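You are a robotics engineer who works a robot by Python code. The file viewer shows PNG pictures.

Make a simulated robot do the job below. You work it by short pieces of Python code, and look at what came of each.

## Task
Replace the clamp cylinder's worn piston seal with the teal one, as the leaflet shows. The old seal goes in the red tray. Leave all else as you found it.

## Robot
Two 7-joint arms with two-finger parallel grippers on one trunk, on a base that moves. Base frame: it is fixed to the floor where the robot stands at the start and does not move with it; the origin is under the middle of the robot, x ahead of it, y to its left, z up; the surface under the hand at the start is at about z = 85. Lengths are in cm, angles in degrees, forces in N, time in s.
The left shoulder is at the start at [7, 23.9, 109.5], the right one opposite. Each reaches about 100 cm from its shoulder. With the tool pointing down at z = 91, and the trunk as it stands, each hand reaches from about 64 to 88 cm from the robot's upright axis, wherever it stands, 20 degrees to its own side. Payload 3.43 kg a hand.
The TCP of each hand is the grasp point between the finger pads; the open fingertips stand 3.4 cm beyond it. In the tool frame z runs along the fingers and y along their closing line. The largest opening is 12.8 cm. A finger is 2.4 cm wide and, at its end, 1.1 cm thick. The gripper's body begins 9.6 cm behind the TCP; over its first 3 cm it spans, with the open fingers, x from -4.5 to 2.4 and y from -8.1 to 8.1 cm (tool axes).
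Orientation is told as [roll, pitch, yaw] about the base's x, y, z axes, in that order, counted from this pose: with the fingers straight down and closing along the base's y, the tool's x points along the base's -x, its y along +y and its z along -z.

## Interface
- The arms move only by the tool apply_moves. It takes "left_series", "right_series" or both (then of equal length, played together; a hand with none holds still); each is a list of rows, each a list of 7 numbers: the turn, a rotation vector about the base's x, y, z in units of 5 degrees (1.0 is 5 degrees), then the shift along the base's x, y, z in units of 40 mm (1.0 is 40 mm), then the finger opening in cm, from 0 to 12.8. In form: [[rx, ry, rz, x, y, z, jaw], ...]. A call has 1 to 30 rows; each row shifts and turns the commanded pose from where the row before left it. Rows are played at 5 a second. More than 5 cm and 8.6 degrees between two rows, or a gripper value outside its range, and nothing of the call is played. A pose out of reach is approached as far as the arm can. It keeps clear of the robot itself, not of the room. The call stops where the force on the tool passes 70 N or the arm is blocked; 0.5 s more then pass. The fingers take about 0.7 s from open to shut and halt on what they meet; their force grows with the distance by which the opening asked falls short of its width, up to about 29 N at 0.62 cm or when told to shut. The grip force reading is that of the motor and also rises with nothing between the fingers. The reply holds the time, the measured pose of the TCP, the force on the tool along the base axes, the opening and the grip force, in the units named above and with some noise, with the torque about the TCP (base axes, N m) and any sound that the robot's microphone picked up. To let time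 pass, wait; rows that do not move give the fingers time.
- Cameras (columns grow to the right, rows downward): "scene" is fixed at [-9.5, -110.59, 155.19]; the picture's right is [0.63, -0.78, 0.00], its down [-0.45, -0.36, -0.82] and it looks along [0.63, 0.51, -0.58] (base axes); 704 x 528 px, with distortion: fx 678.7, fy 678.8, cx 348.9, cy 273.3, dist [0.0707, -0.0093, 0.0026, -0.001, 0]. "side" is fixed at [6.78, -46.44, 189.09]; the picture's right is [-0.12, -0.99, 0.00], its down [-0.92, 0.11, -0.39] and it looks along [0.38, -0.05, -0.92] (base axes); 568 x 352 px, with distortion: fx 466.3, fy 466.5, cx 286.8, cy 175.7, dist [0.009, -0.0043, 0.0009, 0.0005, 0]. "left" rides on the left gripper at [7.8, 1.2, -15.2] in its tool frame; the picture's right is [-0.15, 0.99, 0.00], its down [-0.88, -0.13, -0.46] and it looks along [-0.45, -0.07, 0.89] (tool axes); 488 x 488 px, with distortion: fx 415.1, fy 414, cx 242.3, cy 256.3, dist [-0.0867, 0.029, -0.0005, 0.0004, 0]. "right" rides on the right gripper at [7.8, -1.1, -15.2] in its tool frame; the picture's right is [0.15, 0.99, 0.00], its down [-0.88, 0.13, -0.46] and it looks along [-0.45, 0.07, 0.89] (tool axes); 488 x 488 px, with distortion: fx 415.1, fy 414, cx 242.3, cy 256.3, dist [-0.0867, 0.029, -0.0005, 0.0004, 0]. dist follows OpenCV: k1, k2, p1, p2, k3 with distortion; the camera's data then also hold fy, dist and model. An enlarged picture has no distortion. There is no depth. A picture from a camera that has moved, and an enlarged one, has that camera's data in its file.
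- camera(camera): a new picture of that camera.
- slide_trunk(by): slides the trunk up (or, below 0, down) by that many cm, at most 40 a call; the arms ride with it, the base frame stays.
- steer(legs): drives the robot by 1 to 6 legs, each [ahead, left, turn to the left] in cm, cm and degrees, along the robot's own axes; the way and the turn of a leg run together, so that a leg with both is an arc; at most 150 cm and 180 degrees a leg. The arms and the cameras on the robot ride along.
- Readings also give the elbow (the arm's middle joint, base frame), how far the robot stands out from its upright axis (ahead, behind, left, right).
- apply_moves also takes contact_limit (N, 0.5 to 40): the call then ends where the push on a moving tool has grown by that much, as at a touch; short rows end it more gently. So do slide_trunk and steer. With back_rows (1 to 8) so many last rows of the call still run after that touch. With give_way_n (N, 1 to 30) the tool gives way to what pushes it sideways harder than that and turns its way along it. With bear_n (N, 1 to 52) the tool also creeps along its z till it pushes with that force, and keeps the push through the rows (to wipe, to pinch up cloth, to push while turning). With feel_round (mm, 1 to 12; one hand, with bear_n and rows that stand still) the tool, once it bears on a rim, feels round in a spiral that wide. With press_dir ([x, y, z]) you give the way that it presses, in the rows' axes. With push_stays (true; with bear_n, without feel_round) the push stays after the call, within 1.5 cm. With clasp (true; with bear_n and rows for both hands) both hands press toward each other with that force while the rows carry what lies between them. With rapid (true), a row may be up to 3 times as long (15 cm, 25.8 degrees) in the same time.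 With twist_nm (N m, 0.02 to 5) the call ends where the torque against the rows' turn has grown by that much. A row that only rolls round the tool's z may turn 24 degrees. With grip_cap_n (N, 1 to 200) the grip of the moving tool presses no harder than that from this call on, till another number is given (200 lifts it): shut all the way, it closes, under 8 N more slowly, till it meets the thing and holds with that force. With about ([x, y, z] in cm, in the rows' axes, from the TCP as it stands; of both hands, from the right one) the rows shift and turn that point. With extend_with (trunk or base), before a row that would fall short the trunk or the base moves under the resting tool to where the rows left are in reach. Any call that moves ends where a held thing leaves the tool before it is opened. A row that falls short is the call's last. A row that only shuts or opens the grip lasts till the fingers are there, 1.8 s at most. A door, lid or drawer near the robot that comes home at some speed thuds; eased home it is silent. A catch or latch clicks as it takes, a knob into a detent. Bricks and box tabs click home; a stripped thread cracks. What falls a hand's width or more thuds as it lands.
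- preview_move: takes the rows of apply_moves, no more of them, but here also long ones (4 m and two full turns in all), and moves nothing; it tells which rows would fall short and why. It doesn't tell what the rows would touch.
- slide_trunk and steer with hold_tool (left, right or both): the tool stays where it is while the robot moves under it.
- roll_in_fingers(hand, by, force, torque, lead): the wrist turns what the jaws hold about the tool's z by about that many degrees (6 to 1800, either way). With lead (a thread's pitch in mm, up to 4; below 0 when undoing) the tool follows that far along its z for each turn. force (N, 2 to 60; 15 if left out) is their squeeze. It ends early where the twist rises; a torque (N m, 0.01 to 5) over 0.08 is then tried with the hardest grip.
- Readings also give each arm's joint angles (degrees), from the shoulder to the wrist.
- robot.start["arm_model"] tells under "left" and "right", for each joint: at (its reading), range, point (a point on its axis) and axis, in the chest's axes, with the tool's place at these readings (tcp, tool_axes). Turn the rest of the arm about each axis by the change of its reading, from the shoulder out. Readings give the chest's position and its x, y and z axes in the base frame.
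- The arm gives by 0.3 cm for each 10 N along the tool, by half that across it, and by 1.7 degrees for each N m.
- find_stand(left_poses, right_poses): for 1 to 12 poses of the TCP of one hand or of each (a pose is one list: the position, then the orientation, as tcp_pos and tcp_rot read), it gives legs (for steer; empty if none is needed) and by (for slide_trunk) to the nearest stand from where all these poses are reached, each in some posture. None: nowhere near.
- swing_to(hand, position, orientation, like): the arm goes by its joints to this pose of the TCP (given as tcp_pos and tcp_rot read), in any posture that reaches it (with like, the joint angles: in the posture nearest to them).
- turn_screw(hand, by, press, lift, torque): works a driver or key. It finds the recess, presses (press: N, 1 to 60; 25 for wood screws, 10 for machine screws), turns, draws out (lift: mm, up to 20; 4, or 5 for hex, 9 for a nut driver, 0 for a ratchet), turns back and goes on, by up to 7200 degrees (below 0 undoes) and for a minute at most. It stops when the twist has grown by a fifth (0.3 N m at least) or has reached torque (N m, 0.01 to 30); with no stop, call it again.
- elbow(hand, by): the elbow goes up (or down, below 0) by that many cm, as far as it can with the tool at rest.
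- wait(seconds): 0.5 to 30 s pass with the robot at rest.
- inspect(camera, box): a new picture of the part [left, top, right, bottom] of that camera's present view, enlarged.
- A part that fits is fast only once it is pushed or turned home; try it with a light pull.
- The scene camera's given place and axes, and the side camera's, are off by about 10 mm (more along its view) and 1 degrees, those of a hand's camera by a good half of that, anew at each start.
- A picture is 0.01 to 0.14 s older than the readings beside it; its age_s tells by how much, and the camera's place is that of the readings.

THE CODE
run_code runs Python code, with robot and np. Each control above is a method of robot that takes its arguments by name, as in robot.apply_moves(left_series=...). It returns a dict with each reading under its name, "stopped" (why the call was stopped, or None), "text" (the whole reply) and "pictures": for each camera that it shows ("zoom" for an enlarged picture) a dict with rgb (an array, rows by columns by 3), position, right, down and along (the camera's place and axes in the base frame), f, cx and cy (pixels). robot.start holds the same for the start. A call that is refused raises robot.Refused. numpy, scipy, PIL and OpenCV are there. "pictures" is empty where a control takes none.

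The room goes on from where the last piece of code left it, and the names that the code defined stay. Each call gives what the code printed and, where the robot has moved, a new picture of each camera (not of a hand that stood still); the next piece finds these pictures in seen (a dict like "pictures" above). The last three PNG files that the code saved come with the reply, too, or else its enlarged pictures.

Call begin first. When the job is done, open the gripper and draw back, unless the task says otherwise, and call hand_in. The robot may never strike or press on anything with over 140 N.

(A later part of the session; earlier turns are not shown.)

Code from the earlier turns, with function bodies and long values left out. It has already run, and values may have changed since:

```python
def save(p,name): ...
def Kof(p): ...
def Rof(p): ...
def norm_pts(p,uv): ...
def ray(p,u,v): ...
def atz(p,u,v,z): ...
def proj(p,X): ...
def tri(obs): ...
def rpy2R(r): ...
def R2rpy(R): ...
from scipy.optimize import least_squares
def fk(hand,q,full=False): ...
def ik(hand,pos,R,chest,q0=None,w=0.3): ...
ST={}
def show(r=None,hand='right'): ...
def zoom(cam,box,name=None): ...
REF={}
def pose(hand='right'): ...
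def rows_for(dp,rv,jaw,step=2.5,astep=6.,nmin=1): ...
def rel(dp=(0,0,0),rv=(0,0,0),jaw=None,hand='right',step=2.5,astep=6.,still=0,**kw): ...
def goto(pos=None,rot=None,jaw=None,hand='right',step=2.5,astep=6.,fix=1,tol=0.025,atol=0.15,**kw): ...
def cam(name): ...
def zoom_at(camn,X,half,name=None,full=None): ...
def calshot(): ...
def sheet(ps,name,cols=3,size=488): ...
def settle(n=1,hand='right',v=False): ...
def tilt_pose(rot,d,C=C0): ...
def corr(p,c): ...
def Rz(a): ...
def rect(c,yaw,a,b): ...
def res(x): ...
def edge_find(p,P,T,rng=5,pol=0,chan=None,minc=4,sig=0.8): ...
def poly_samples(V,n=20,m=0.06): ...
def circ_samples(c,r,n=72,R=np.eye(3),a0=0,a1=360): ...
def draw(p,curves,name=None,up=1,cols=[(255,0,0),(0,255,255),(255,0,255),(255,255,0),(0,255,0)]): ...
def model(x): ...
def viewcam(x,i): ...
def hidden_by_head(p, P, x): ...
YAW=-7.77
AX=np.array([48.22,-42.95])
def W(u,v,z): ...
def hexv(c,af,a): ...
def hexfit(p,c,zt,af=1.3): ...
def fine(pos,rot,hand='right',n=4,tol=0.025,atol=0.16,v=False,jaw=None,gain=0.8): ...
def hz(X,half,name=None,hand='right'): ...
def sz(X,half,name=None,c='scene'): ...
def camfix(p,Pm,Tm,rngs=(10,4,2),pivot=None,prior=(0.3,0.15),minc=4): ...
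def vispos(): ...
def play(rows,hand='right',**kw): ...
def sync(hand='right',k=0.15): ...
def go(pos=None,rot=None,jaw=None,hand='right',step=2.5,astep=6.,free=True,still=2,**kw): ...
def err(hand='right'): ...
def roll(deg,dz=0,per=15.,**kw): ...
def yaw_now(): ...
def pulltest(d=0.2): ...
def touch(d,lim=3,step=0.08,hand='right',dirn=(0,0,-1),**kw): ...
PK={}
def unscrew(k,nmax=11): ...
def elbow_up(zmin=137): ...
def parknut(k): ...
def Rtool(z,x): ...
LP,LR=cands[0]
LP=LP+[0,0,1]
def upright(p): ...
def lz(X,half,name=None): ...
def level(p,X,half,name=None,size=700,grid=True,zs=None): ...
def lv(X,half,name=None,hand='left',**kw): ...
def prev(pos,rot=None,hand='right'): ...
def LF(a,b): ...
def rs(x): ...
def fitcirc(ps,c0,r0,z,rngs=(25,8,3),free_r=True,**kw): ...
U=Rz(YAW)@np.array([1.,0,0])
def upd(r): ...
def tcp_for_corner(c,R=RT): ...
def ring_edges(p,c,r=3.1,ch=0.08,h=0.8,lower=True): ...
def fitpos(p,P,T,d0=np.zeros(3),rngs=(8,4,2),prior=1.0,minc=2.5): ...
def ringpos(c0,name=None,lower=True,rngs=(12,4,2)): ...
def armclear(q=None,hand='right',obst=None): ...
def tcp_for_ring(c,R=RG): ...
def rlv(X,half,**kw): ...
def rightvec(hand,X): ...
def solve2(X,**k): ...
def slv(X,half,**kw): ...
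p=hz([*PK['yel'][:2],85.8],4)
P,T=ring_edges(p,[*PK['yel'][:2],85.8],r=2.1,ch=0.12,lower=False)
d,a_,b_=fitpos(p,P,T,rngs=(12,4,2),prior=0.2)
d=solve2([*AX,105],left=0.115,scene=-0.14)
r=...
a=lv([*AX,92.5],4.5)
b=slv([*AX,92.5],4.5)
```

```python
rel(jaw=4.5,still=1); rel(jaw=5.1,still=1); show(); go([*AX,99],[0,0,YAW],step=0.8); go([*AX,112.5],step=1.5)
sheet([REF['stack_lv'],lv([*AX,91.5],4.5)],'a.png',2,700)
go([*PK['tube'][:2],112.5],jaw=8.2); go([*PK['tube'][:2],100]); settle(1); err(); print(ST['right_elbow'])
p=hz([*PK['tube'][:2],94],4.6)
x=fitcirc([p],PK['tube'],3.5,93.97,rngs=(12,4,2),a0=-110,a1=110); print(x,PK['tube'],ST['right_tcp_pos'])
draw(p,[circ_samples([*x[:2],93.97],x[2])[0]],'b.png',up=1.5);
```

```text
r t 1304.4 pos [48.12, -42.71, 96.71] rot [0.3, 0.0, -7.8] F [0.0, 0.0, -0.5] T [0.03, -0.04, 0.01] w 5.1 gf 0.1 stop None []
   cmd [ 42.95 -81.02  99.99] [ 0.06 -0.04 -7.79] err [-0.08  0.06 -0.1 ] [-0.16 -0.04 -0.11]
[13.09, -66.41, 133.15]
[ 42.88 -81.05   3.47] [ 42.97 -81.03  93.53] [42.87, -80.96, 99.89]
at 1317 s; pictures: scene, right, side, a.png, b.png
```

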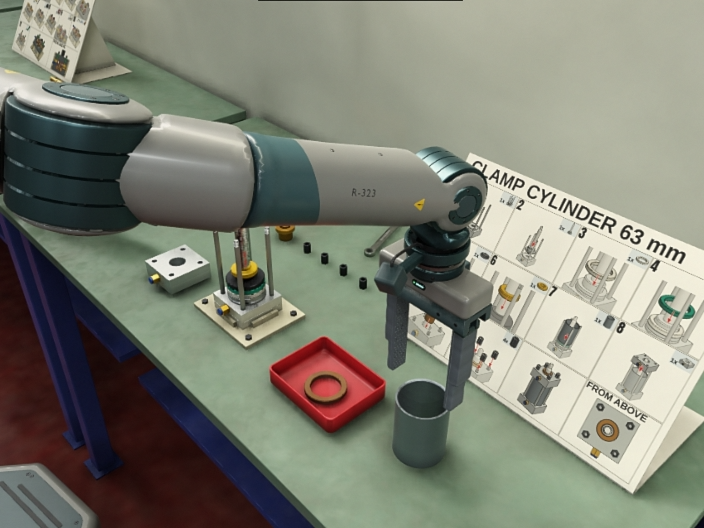

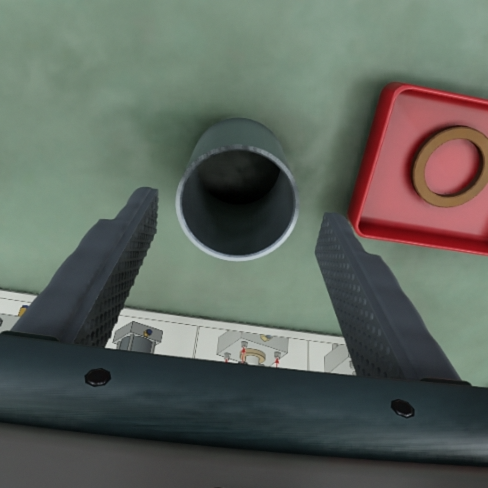

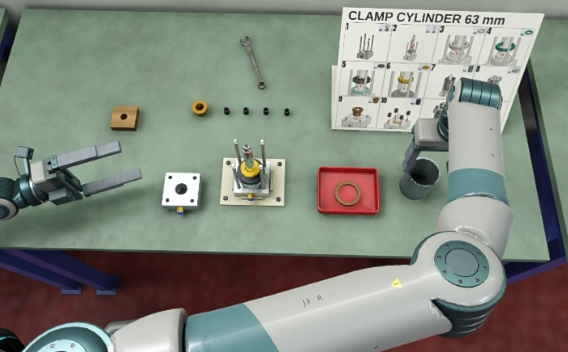

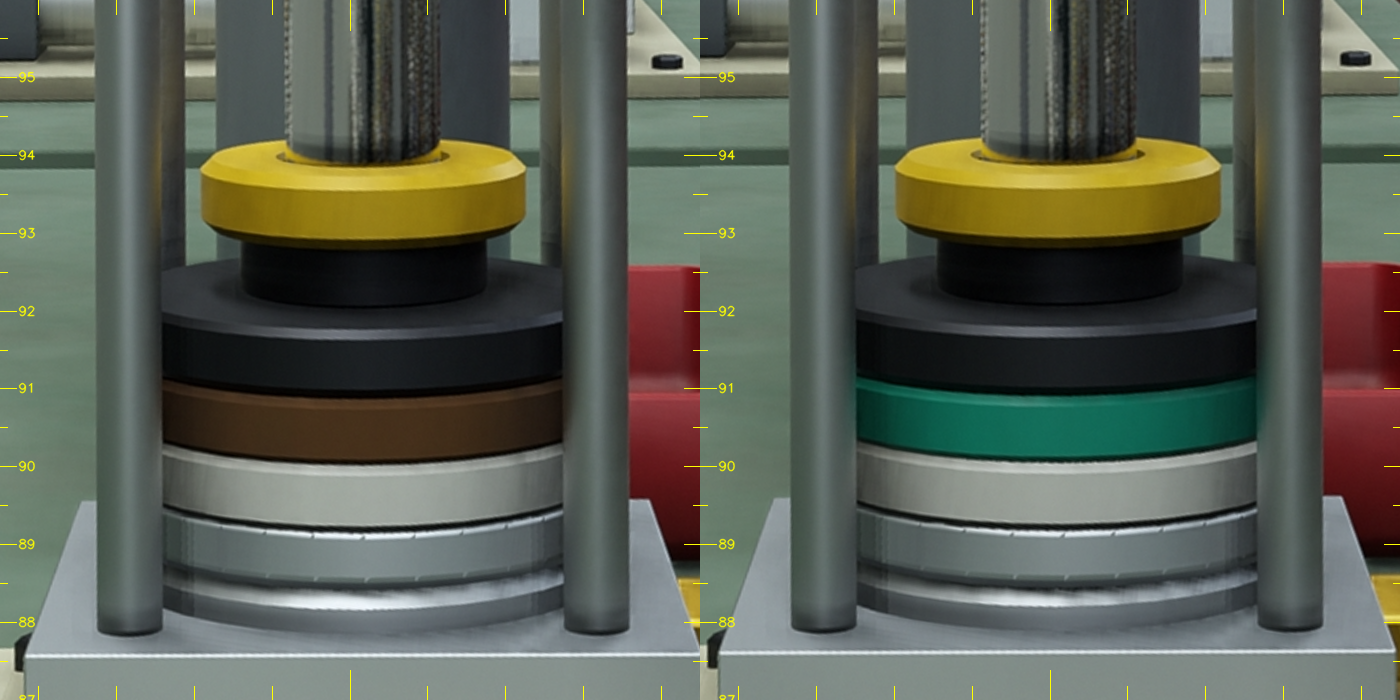

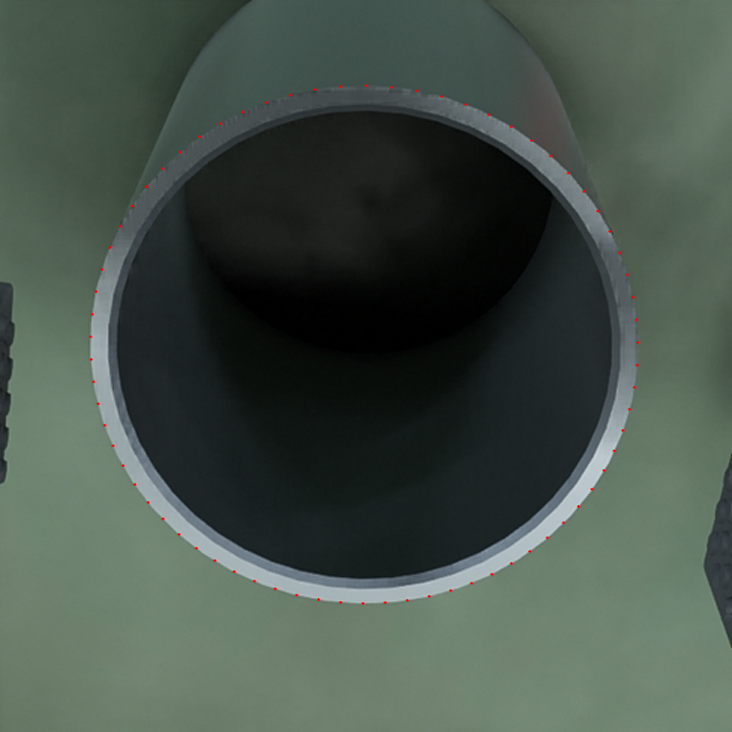

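```python
go([42.93,-81.04,98],[0,0,YAW],jaw=8.0); r=go([42.93,-81.04,93.55],step=0.6,contact_limit=4); show()
rel(jaw=7.4,still=1); rel(jaw=0,still=6,grip_cap_n=6); rel(jaw=0,still=3,grip_cap_n=22); show()
r=touch(2,lim=6,step=0.3,dirn=(0,0,1)); settle(1); show()
sheet([REF['tube_in_hand'],zoom('right',[110,80,370,340])],'b.png')
go([None,None,116.5]); go([*AX,116.5]); elbow_up(138); go([*AX,114.5]); r=go([*AX,110.9],step=0.5,contact_limit=3); settle(1); err()
a=lv([*AX,102],4.5); b=slv([*AX,102],5); sheet([a,b],'a.png',2,700)
```

```text
r t 1320.2 pos [42.88, -80.98, 93.47] rot [0.0, 0.0, -7.9] F [0.0, 0.1, -0.1] T [0.0, 0.01, 0.04] w 8.03 gf 0.0 stop None []
r t 1323.9 pos [42.83, -80.93, 93.51] rot [-0.1, -0.1, -7.9] F [-0.3, 0.4, 1.2] T [0.0, -0.04, 0.03] w 6.97 gf 19.3 stop None []
r t 1326.3 pos [42.91, -80.9, 95.42] rot [-0.1, -0.1, -7.9] F [-0.4, 0.0, -2.0] T [0.0, 0.01, -0.01] w 6.97 gf 19.3 stop None []
   cmd [ 48.2  -42.96 110.91] [-0.05 -0.05 -7.87] err [-0.09  0.01  0.06] [-0.06 -0.04 -0.13]
at 1338 s; pictures: scene, right, side, b.png, a.png
```

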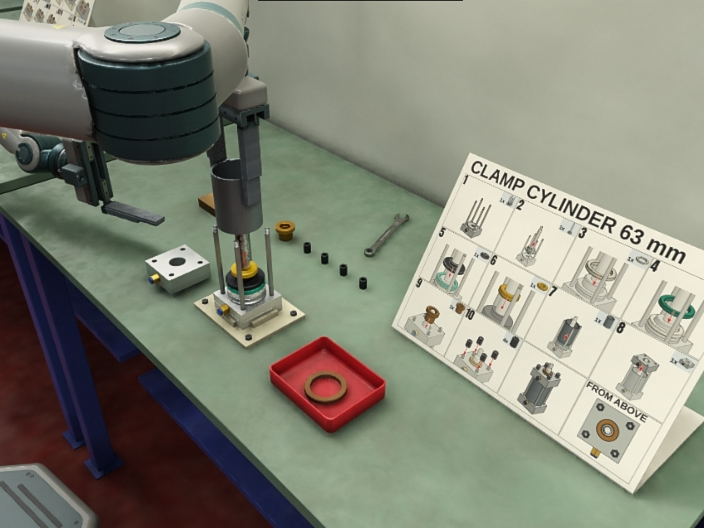

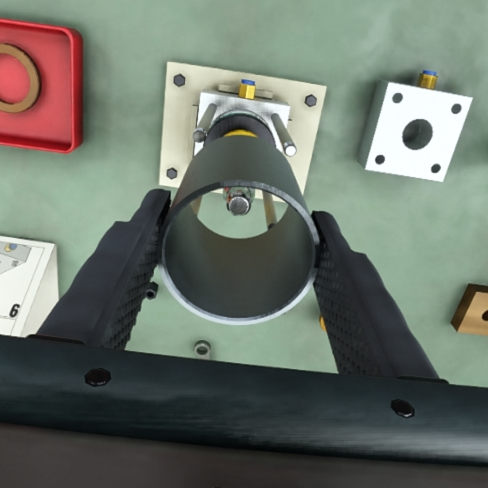

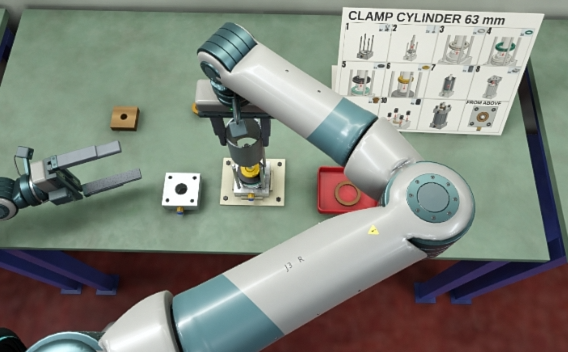

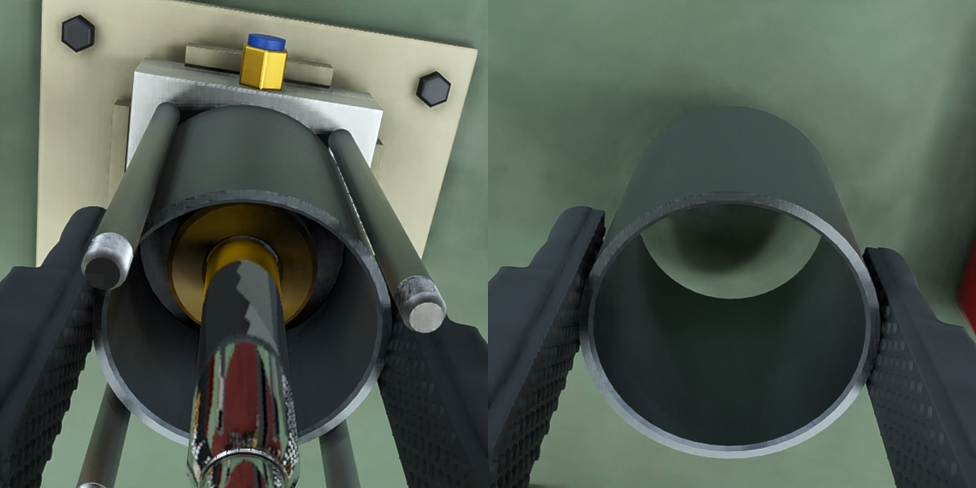

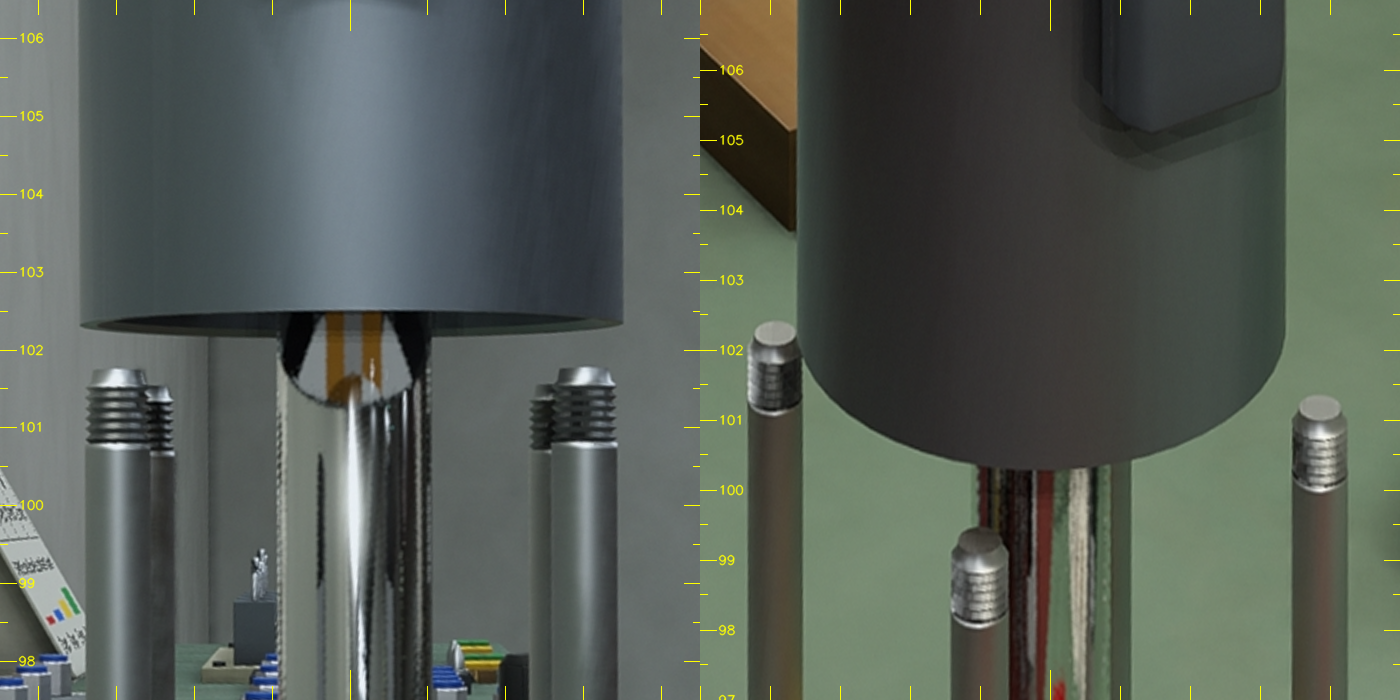

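```python
rel(solve2([*AX,102],left=0.0,scene=0.03))
r=touch(1.5,lim=3,step=0.08); settle(1); show()
if not r['stopped']:
    r=touch(ST['right_tcp_pos'][2]-101.5,lim=3,step=0.3); settle(1); show()
a=lv([*AX,92.5],4.5); b=slv([*AX,92.5],4.5); sheet([a,b],'a.png',2,700); err()
```

```text
r t 1342.8 pos [48.18, -42.99, 109.37] rot [-0.1, -0.1, -7.9] F [-0.3, 0.6, -2.4] T [-0.01, 0.01, 0.01] w 6.97 gf 19.1 stop None []
r t 1349.3 pos [48.15, -42.9, 101.54] rot [-0.1, -0.1, -7.9] F [0.5, 0.1, -1.3] T [0.01, 0.02, 0.0] w 6.97 gf 19.7 stop None []
   cmd [ 48.19 -43.01 101.54] [-0.05 -0.05 -7.87] err [-0.04  0.11 -0.  ] [-0.06 -0.04 -0.03]
at 1349 s; pictures: scene, right, side, a.png
```

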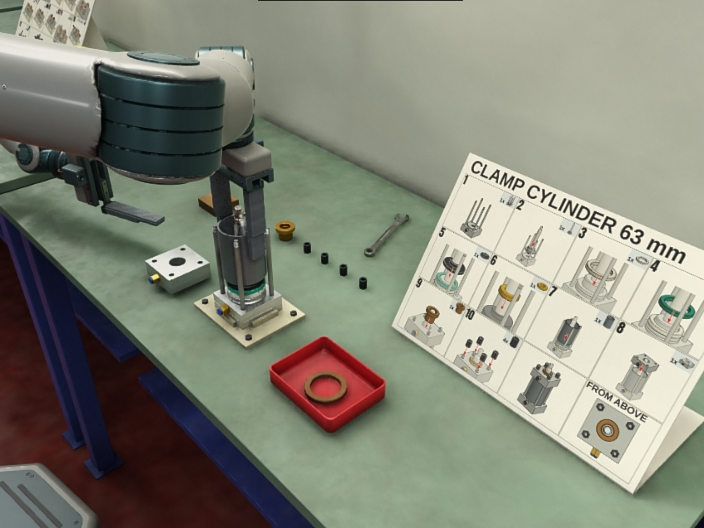

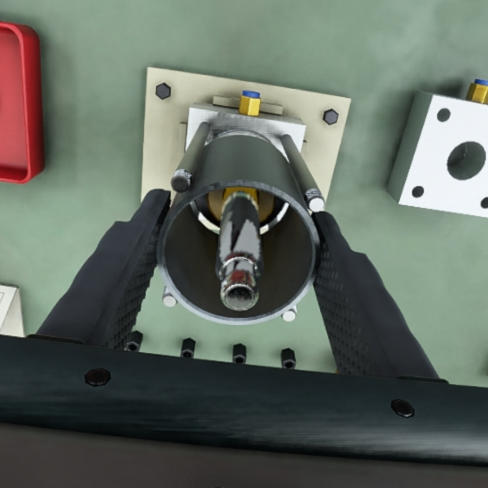

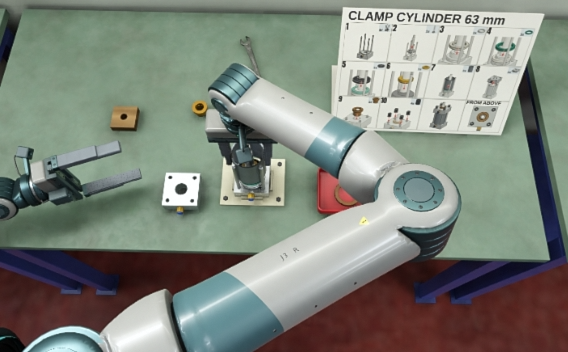

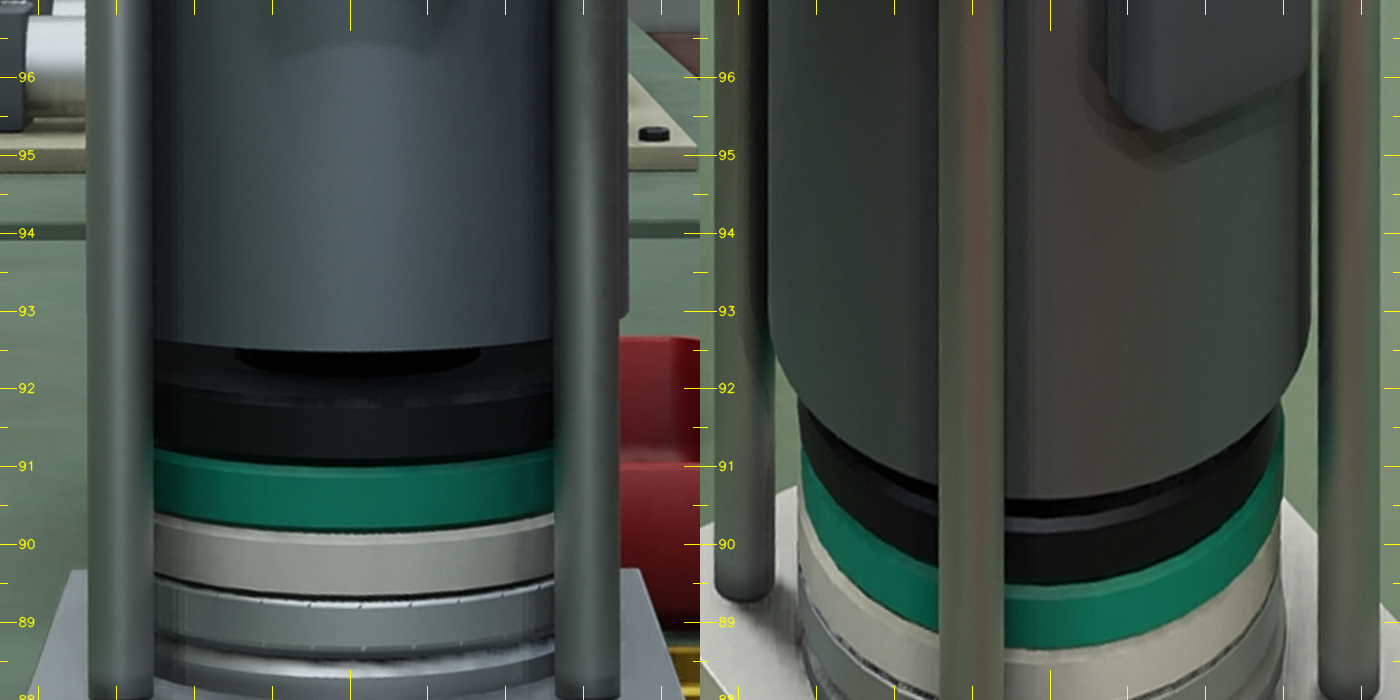

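```python
r=touch(2.3,lim=4,step=0.08); settle(1); show()
if not r['stopped']:
    r=touch(2.4,lim=4,step=0.08); settle(1); show()
a=lv([*AX,89],5); sheet([REF['lv_bot'],a],'a.png',2,700); err()
```

```text
r t 1356.0 pos [48.1, -42.87, 99.19] rot [0.0, -0.1, -7.9] F [0.9, 0.4, -0.7] T [0.01, 0.02, 0.01] w 6.97 gf 19.5 stop None []
STOPPED: stopped in row 28 (right hand): the force on the tool changed by as much as was asked; the commanded pose now lies on the row's line, as far along as the tool got
r t 1362.6 pos [48.14, -42.89, 97.26] rot [-0.1, -0.1, -8.0] F [0.2, -0.4, -1.8] T [0.05, -0.01, 0.0] w 6.97 gf 19.5 stop None []
   cmd [ 48.19 -43.01  97.26] [-0.05 -0.05 -7.87] err [-0.05  0.12 -0.  ] [-0.06 -0.04 -0.13]
at 1363 s; pictures: scene, right, side, a.png
```

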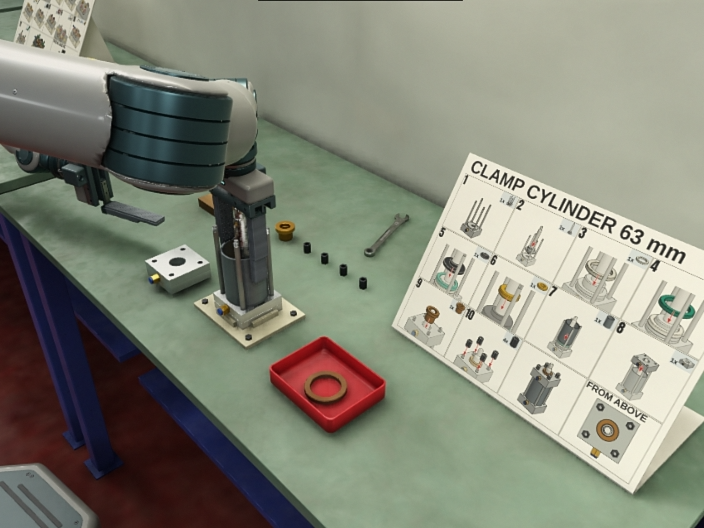

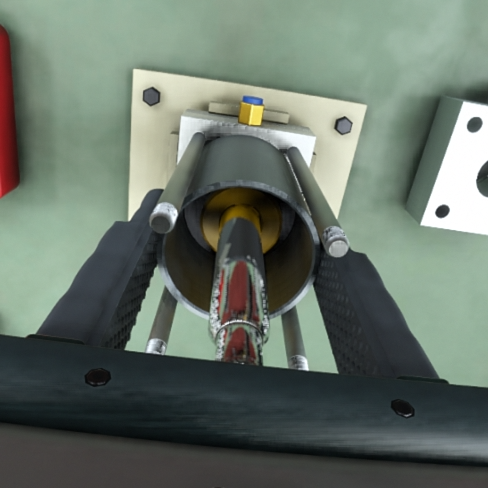

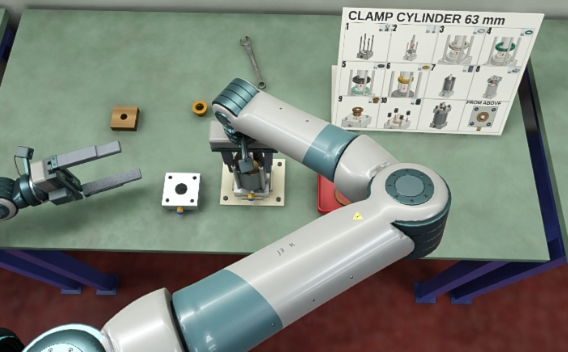

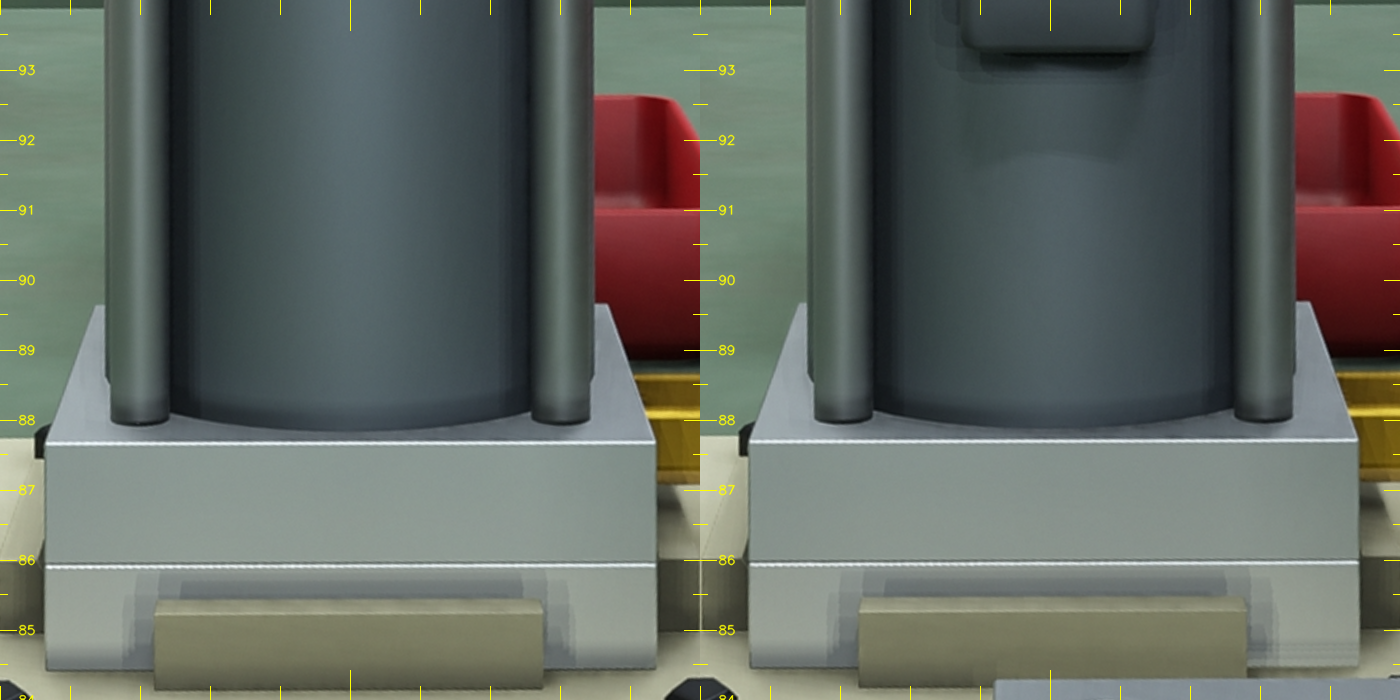

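```python
for i in range(5):
    r=rel([0,0,-0.08],still=3); print(r['right_tcp_pos'],r['right_contact_force'])
    if r['right_contact_force'][2]>4: break
rel([0,0,0.12],still=1)
rel(jaw=7.3,still=1); rel(jaw=8.0,still=1); show(); go([*AX,102],[0,0,YAW],step=0.8); go([*AX,112.5],step=1.5,jaw=9.2)
lv([*AX,99],6.5,'a.png')
go(LP+[0,9,1],LR,hand='left')
go([*PK['head'][:2],112.5]); elbow_up(138); go([*PK['head'][:2],95],contact_limit=6); settle(1); err(); print(ST['right_elbow'],armclear(obst=[np.r_[AX,105.1]]))
p=hz([*PK['head'][:2],88.4],6)
def fitrect(p,c,yaw,a,rngs=(12,4,2)):
    x=np.r_[c[:2],yaw]
    m=lambda x: poly_samples(list(rect([x[0],x[1],c[2]],x[2],a,a).values()),25)
    for rg in rngs:
        P,T=m(x); uv,n,ok=edge_find(p,P,T,rng=rg)
        x=least_squares(lambda x:((proj(p,m(x)[0][ok])-uv[ok])*n[ok]).sum(1),x,loss='cauchy',f_scale=max(rg/4,.7)).x
    return x,m(x)[0]
hx,P=fitrect(p,[*PK['head'][:2],88.38],YAW,7.9); print(hx,PK['head']); draw(p,[P],'b.png',up=1.5);
```

```text
[48.13, -42.91, 97.33] [-0.7, 0.3, 1.5]
[48.15, -42.92, 97.33] [-1.7, 0.9, 3.4]
[48.15, -42.91, 97.33] [-1.0, -0.8, 5.2]
r t 1368.1 pos [48.18, -42.91, 97.21] rot [-0.2, -0.3, -7.8] F [-0.5, 0.3, 0.9] T [0.02, -0.01, -0.01] w 8.03 gf 0.0 stop None []
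   cmd [ 47.07 -26.59  94.98] [-0.05 -0.05 -7.74] err [-0.16  0.01 -0.13] [-0.06 -0.04  0.04]
[34.48, -56.39, 128.36] 13.0
[ 47.1  -26.39  -7.56] [ 47.1  -26.59  89.22]
at 1385 s; pictures: scene, right, left, side, a.png, b.png
```

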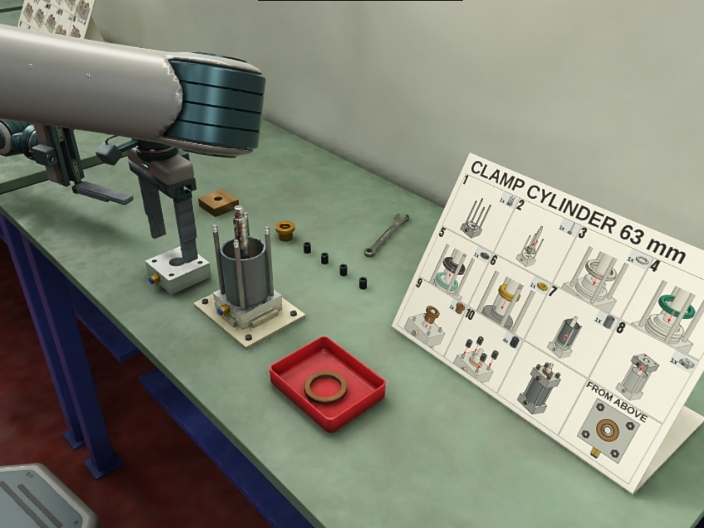

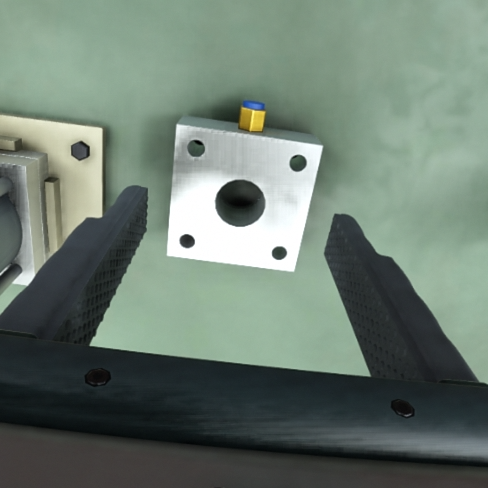

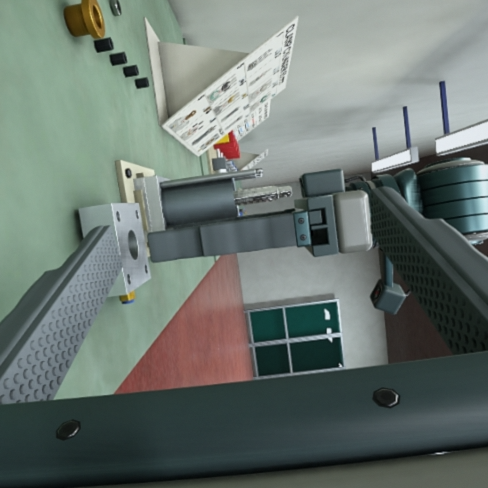

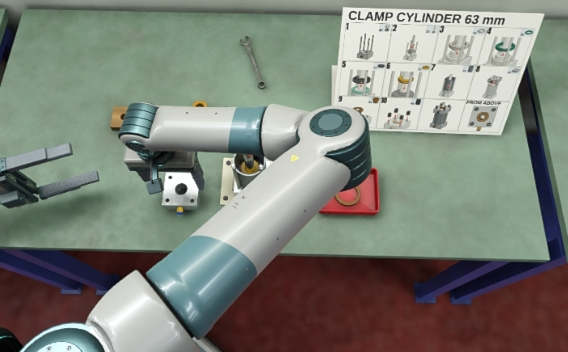

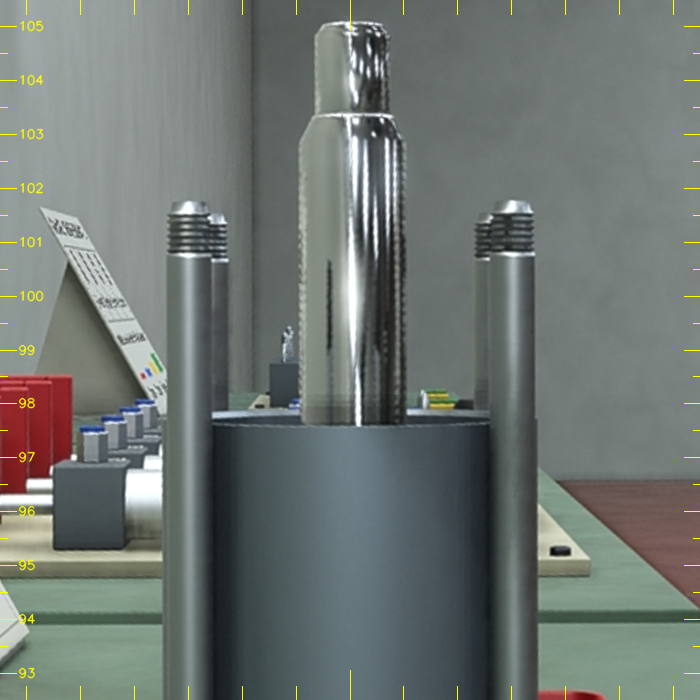

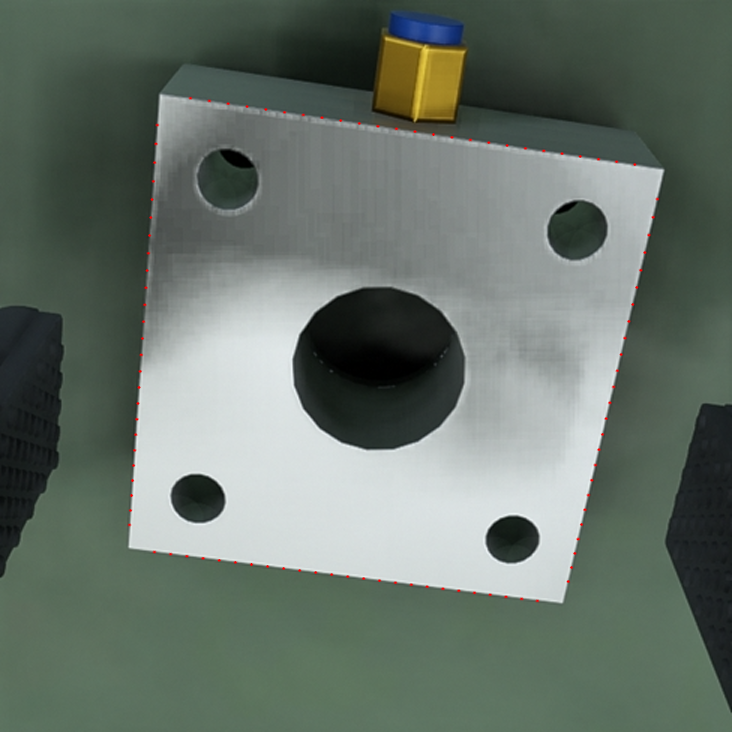

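```python
r=go([47.1,-26.47,89.2],[0,0,-7.6],step=0.6,contact_limit=4); show(); print(armclear(obst=[np.r_[AX,105.1]]))
rel(jaw=8.4,still=1); rel(jaw=0,still=6,grip_cap_n=8); rel(jaw=0,still=3,grip_cap_n=29); show()
r=touch(2,lim=9,step=0.3,dirn=(0,0,1)); settle(1); show()
sheet([REF['head_in_hand'],zoom('right',[110,80,370,340])],'b.png')
go([None,None,112.5]); go([*AX,112.5],[0,0,YAW]); go(LP,LR,hand='left'); go([*AX,110]); 
r=go([*AX,106.2],step=0.4,contact_limit=3); settle(1); err()
a=lv([*AX,102],5); b=slv([*AX,102],6.2); sheet([a,b],'a.png',2,700); hp=hz([*AX,104],6,'c.png')
```

```text
r t 1388.5 pos [46.99, -26.32, 89.17] rot [-0.1, -0.1, -7.7] F [0.1, 0.7, 0.8] T [0.03, -0.02, -0.04] w 9.21 gf 0.0 stop None []
9.0
r t 1392.2 pos [46.98, -26.35, 89.17] rot [-0.1, 0.0, -7.7] F [-1.7, -0.7, -0.2] T [-0.02, -0.08, -0.01] w 7.95 gf 28.8 stop None []
r t 1394.6 pos [47.04, -26.36, 91.14] rot [-0.1, 0.1, -7.7] F [0.0, 0.7, -5.0] T [-0.03, 0.02, -0.02] w 7.95 gf 28.5 stop None []
   cmd [ 48.21 -42.92 106.21] [-0.01  0.04 -7.74] err [-0.04  0.17  0.03] [0.02 0.06 0.04]
at 1405 s; pictures: scene, right, left, side, b.png, a.png, c.png
```

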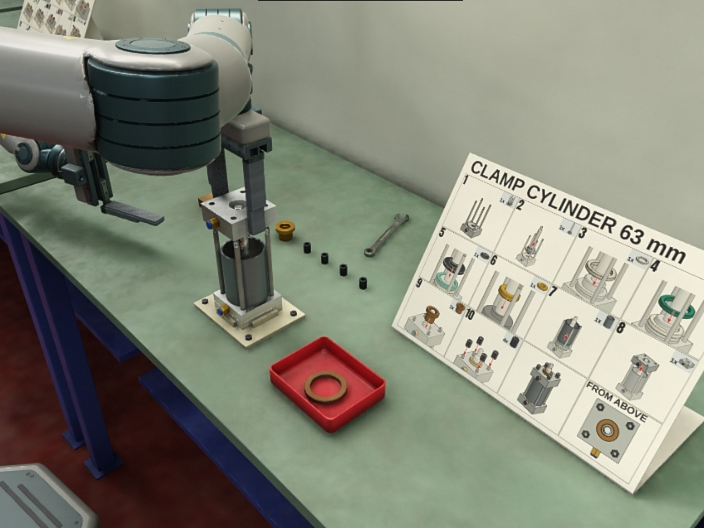

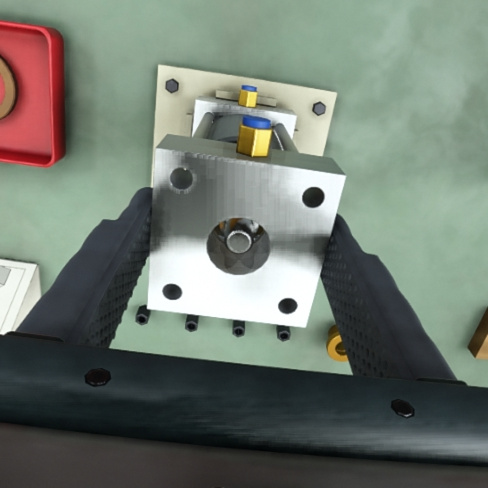

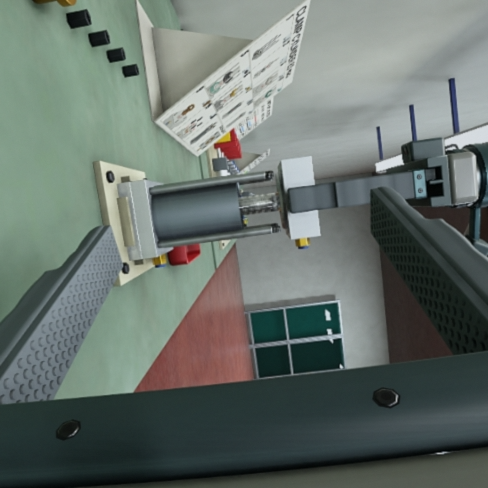

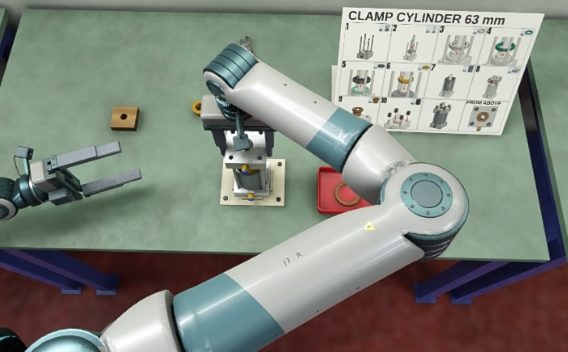

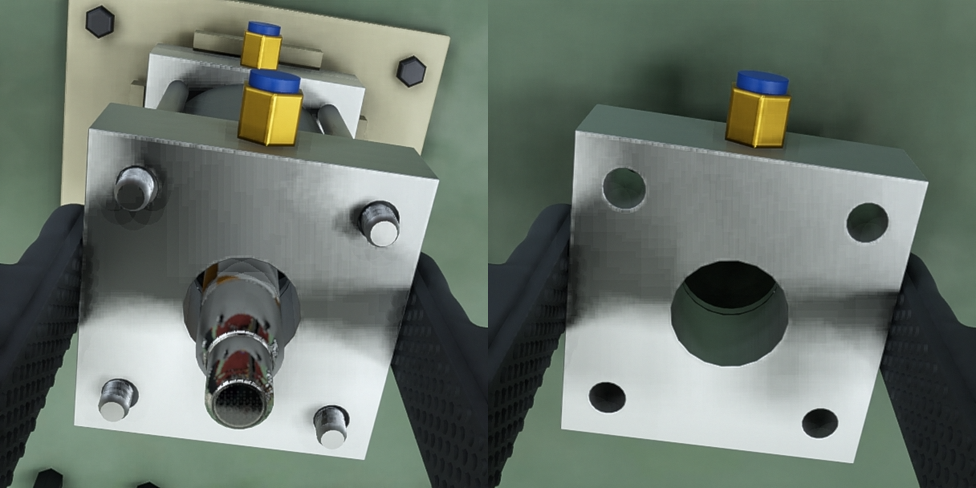

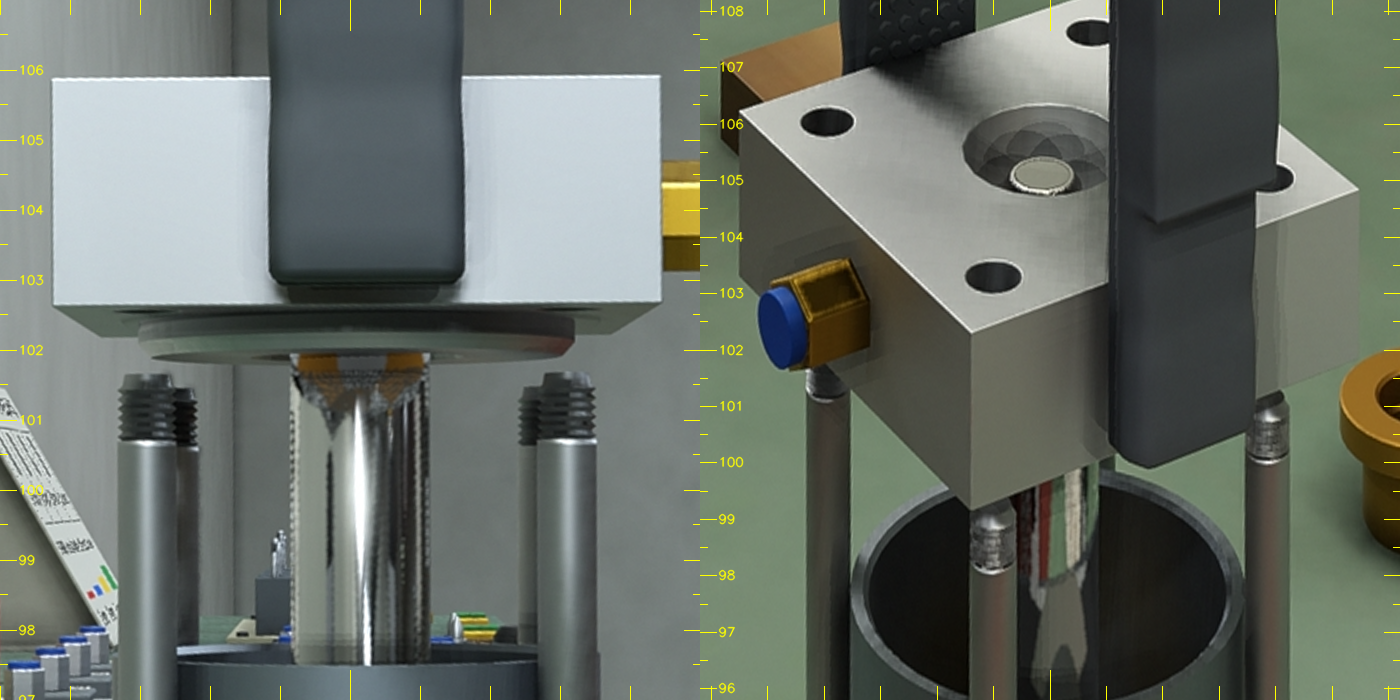

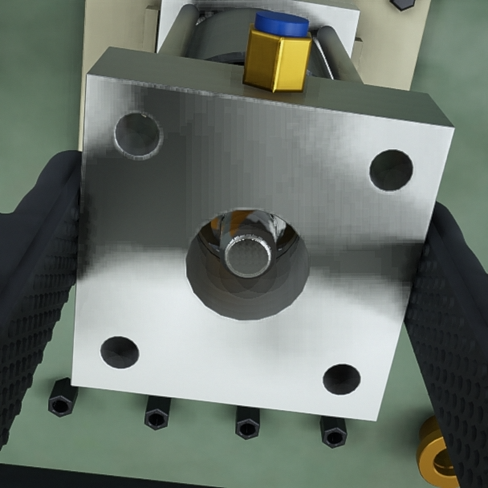

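```python
r=touch(1.6,lim=3.5,step=0.08); settle(1); show()
if not r['stopped']:
    r=touch(2.2,lim=3.5,step=0.12); settle(1); show()
if not r['stopped']:
    r=touch(1.3,lim=3.5,step=0.07); settle(1); show()
a=lv([*AX,101],5); sheet([REF['lv_top'],a],'a.png',2,700); err()
```

```text
r t 1409.7 pos [48.16, -42.87, 104.68] rot [0.0, 0.1, -7.7] F [0.8, -0.6, -4.3] T [-0.03, 0.0, 0.02] w 7.95 gf 28.0 stop None []
r t 1414.3 pos [48.2, -42.93, 102.31] rot [0.0, 0.1, -7.7] F [0.2, -0.7, -4.2] T [0.0, -0.02, -0.01] w 7.95 gf 28.5 stop None []
STOPPED: stopped in row 17 (right hand): the force on the tool changed by as much as was asked; the commanded pose now lies on the row's line, as far along as the tool got
r t 1418.8 pos [48.17, -42.87, 101.42] rot [0.0, 0.1, -7.7] F [-1.1, 0.3, -5.2] T [0.0, -0.02, 0.01] w 7.95 gf 29.0 stop None []
   cmd [ 48.21 -42.92 101.42] [-0.01  0.04 -7.74] err [-0.04  0.05 -0.  ] [0.02 0.06 0.04]
at 1419 s; pictures: scene, right, side, a.png
```

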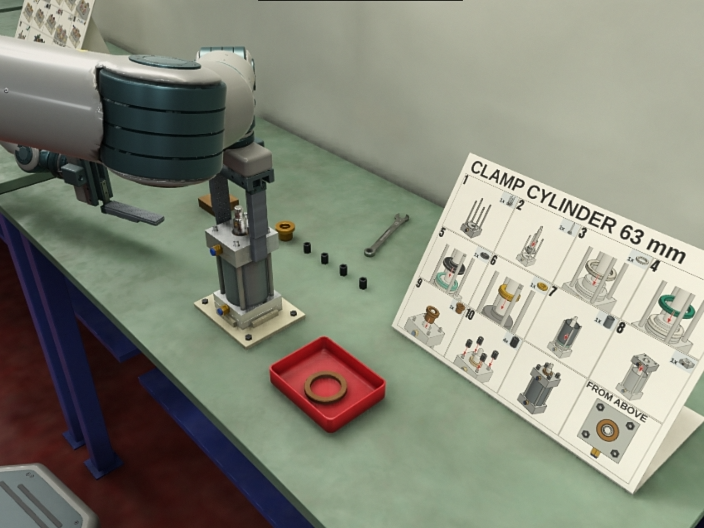

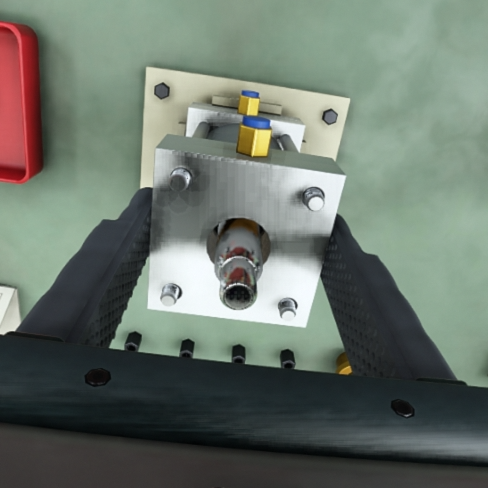

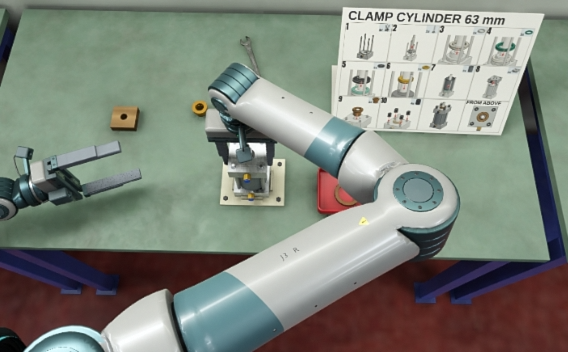

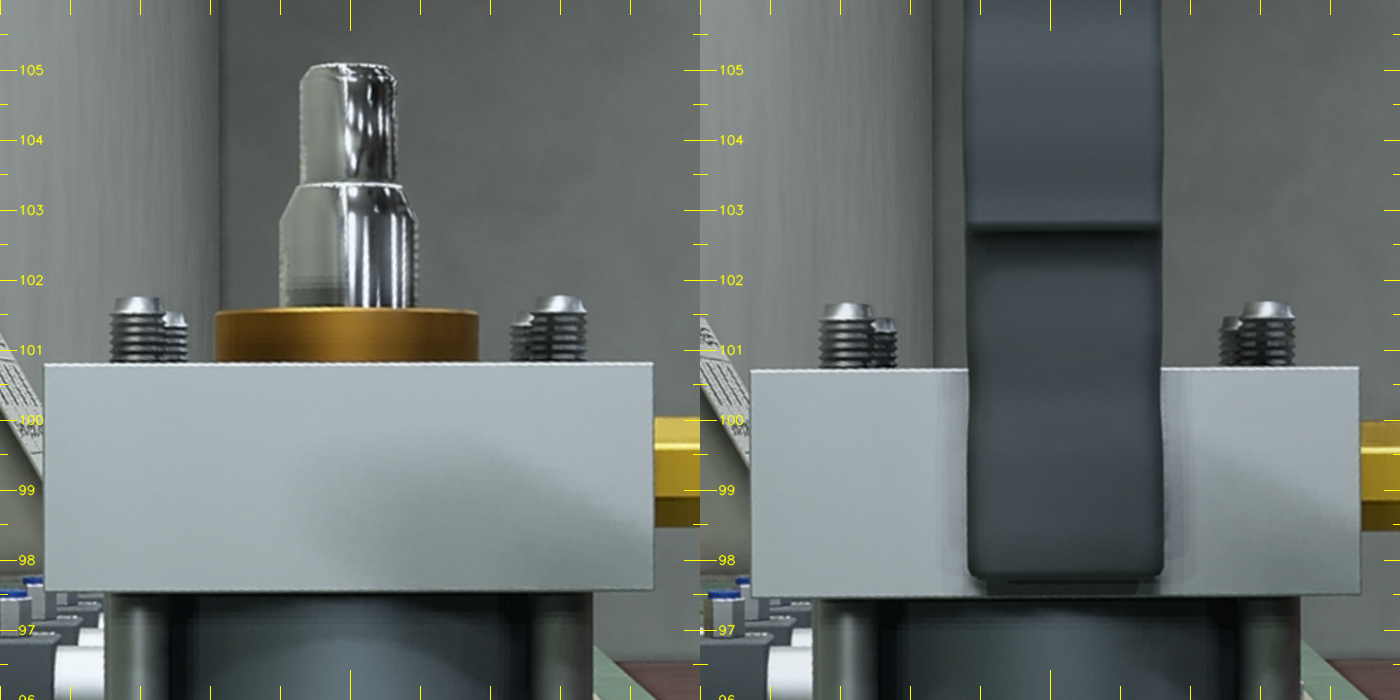

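```python
for i in range(8):
    r=rel([0,0,-0.08],still=3); print(r['right_tcp_pos'],r['right_contact_force'])
    if r['right_contact_force'][2]>4: break
rel([0,0,0.12],still=1)
rel(jaw=8.3,still=1); rel(jaw=9.2,still=1); show(); go([*AX,106],[0,0,YAW],step=0.8); go([*AX,113],step=1.5)
go([*PK['bush'][:2],113],jaw=4.8); elbow_up(138); go([*PK['bush'][:2],93],contact_limit=6); settle(1); err(); print(armclear(obst=[np.r_[AX,105.1]]))
p=hz([*PK['bush'][:2],87.8],3.5)
x=fitcirc([p],PK['bush'],1.88,87.75,rngs=(14,4,2),a0=-110,a1=110); print(x,PK['bush'],ST['right_tcp_pos'])
draw(p,[circ_samples([*x[:2],87.75],x[2])[0]],'b.png',up=1.5);
```

```text
[48.36, -42.94, 101.45] [0.3, -0.9, -0.3]
[48.36, -42.89, 101.45] [-0.4, 0.1, -2.4]
[48.36, -42.89, 101.45] [-0.3, 2.5, 2.9]
[48.36, -42.9, 101.45] [0.0, 2.3, 2.9]
[48.36, -42.89, 101.45] [-0.5, 1.4, 5.5]
r t 1426.2 pos [48.34, -42.9, 101.45] rot [-0.2, 0.0, -7.7] F [0.4, -0.6, -0.6] T [0.01, 0.01, -0.02] w 9.16 gf 0.1 stop None []
   cmd [ 69.01 -31.43  93.03] [-0.05  0.04 -7.74] err [0.03 0.01 0.16] [-0.04  0.07  0.04]
12.1
[ 68.85 -31.46   1.85] [ 69.   -31.44  90.55] [69.04, -31.42, 93.19]
at 1442 s; pictures: scene, right, side, b.png
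```

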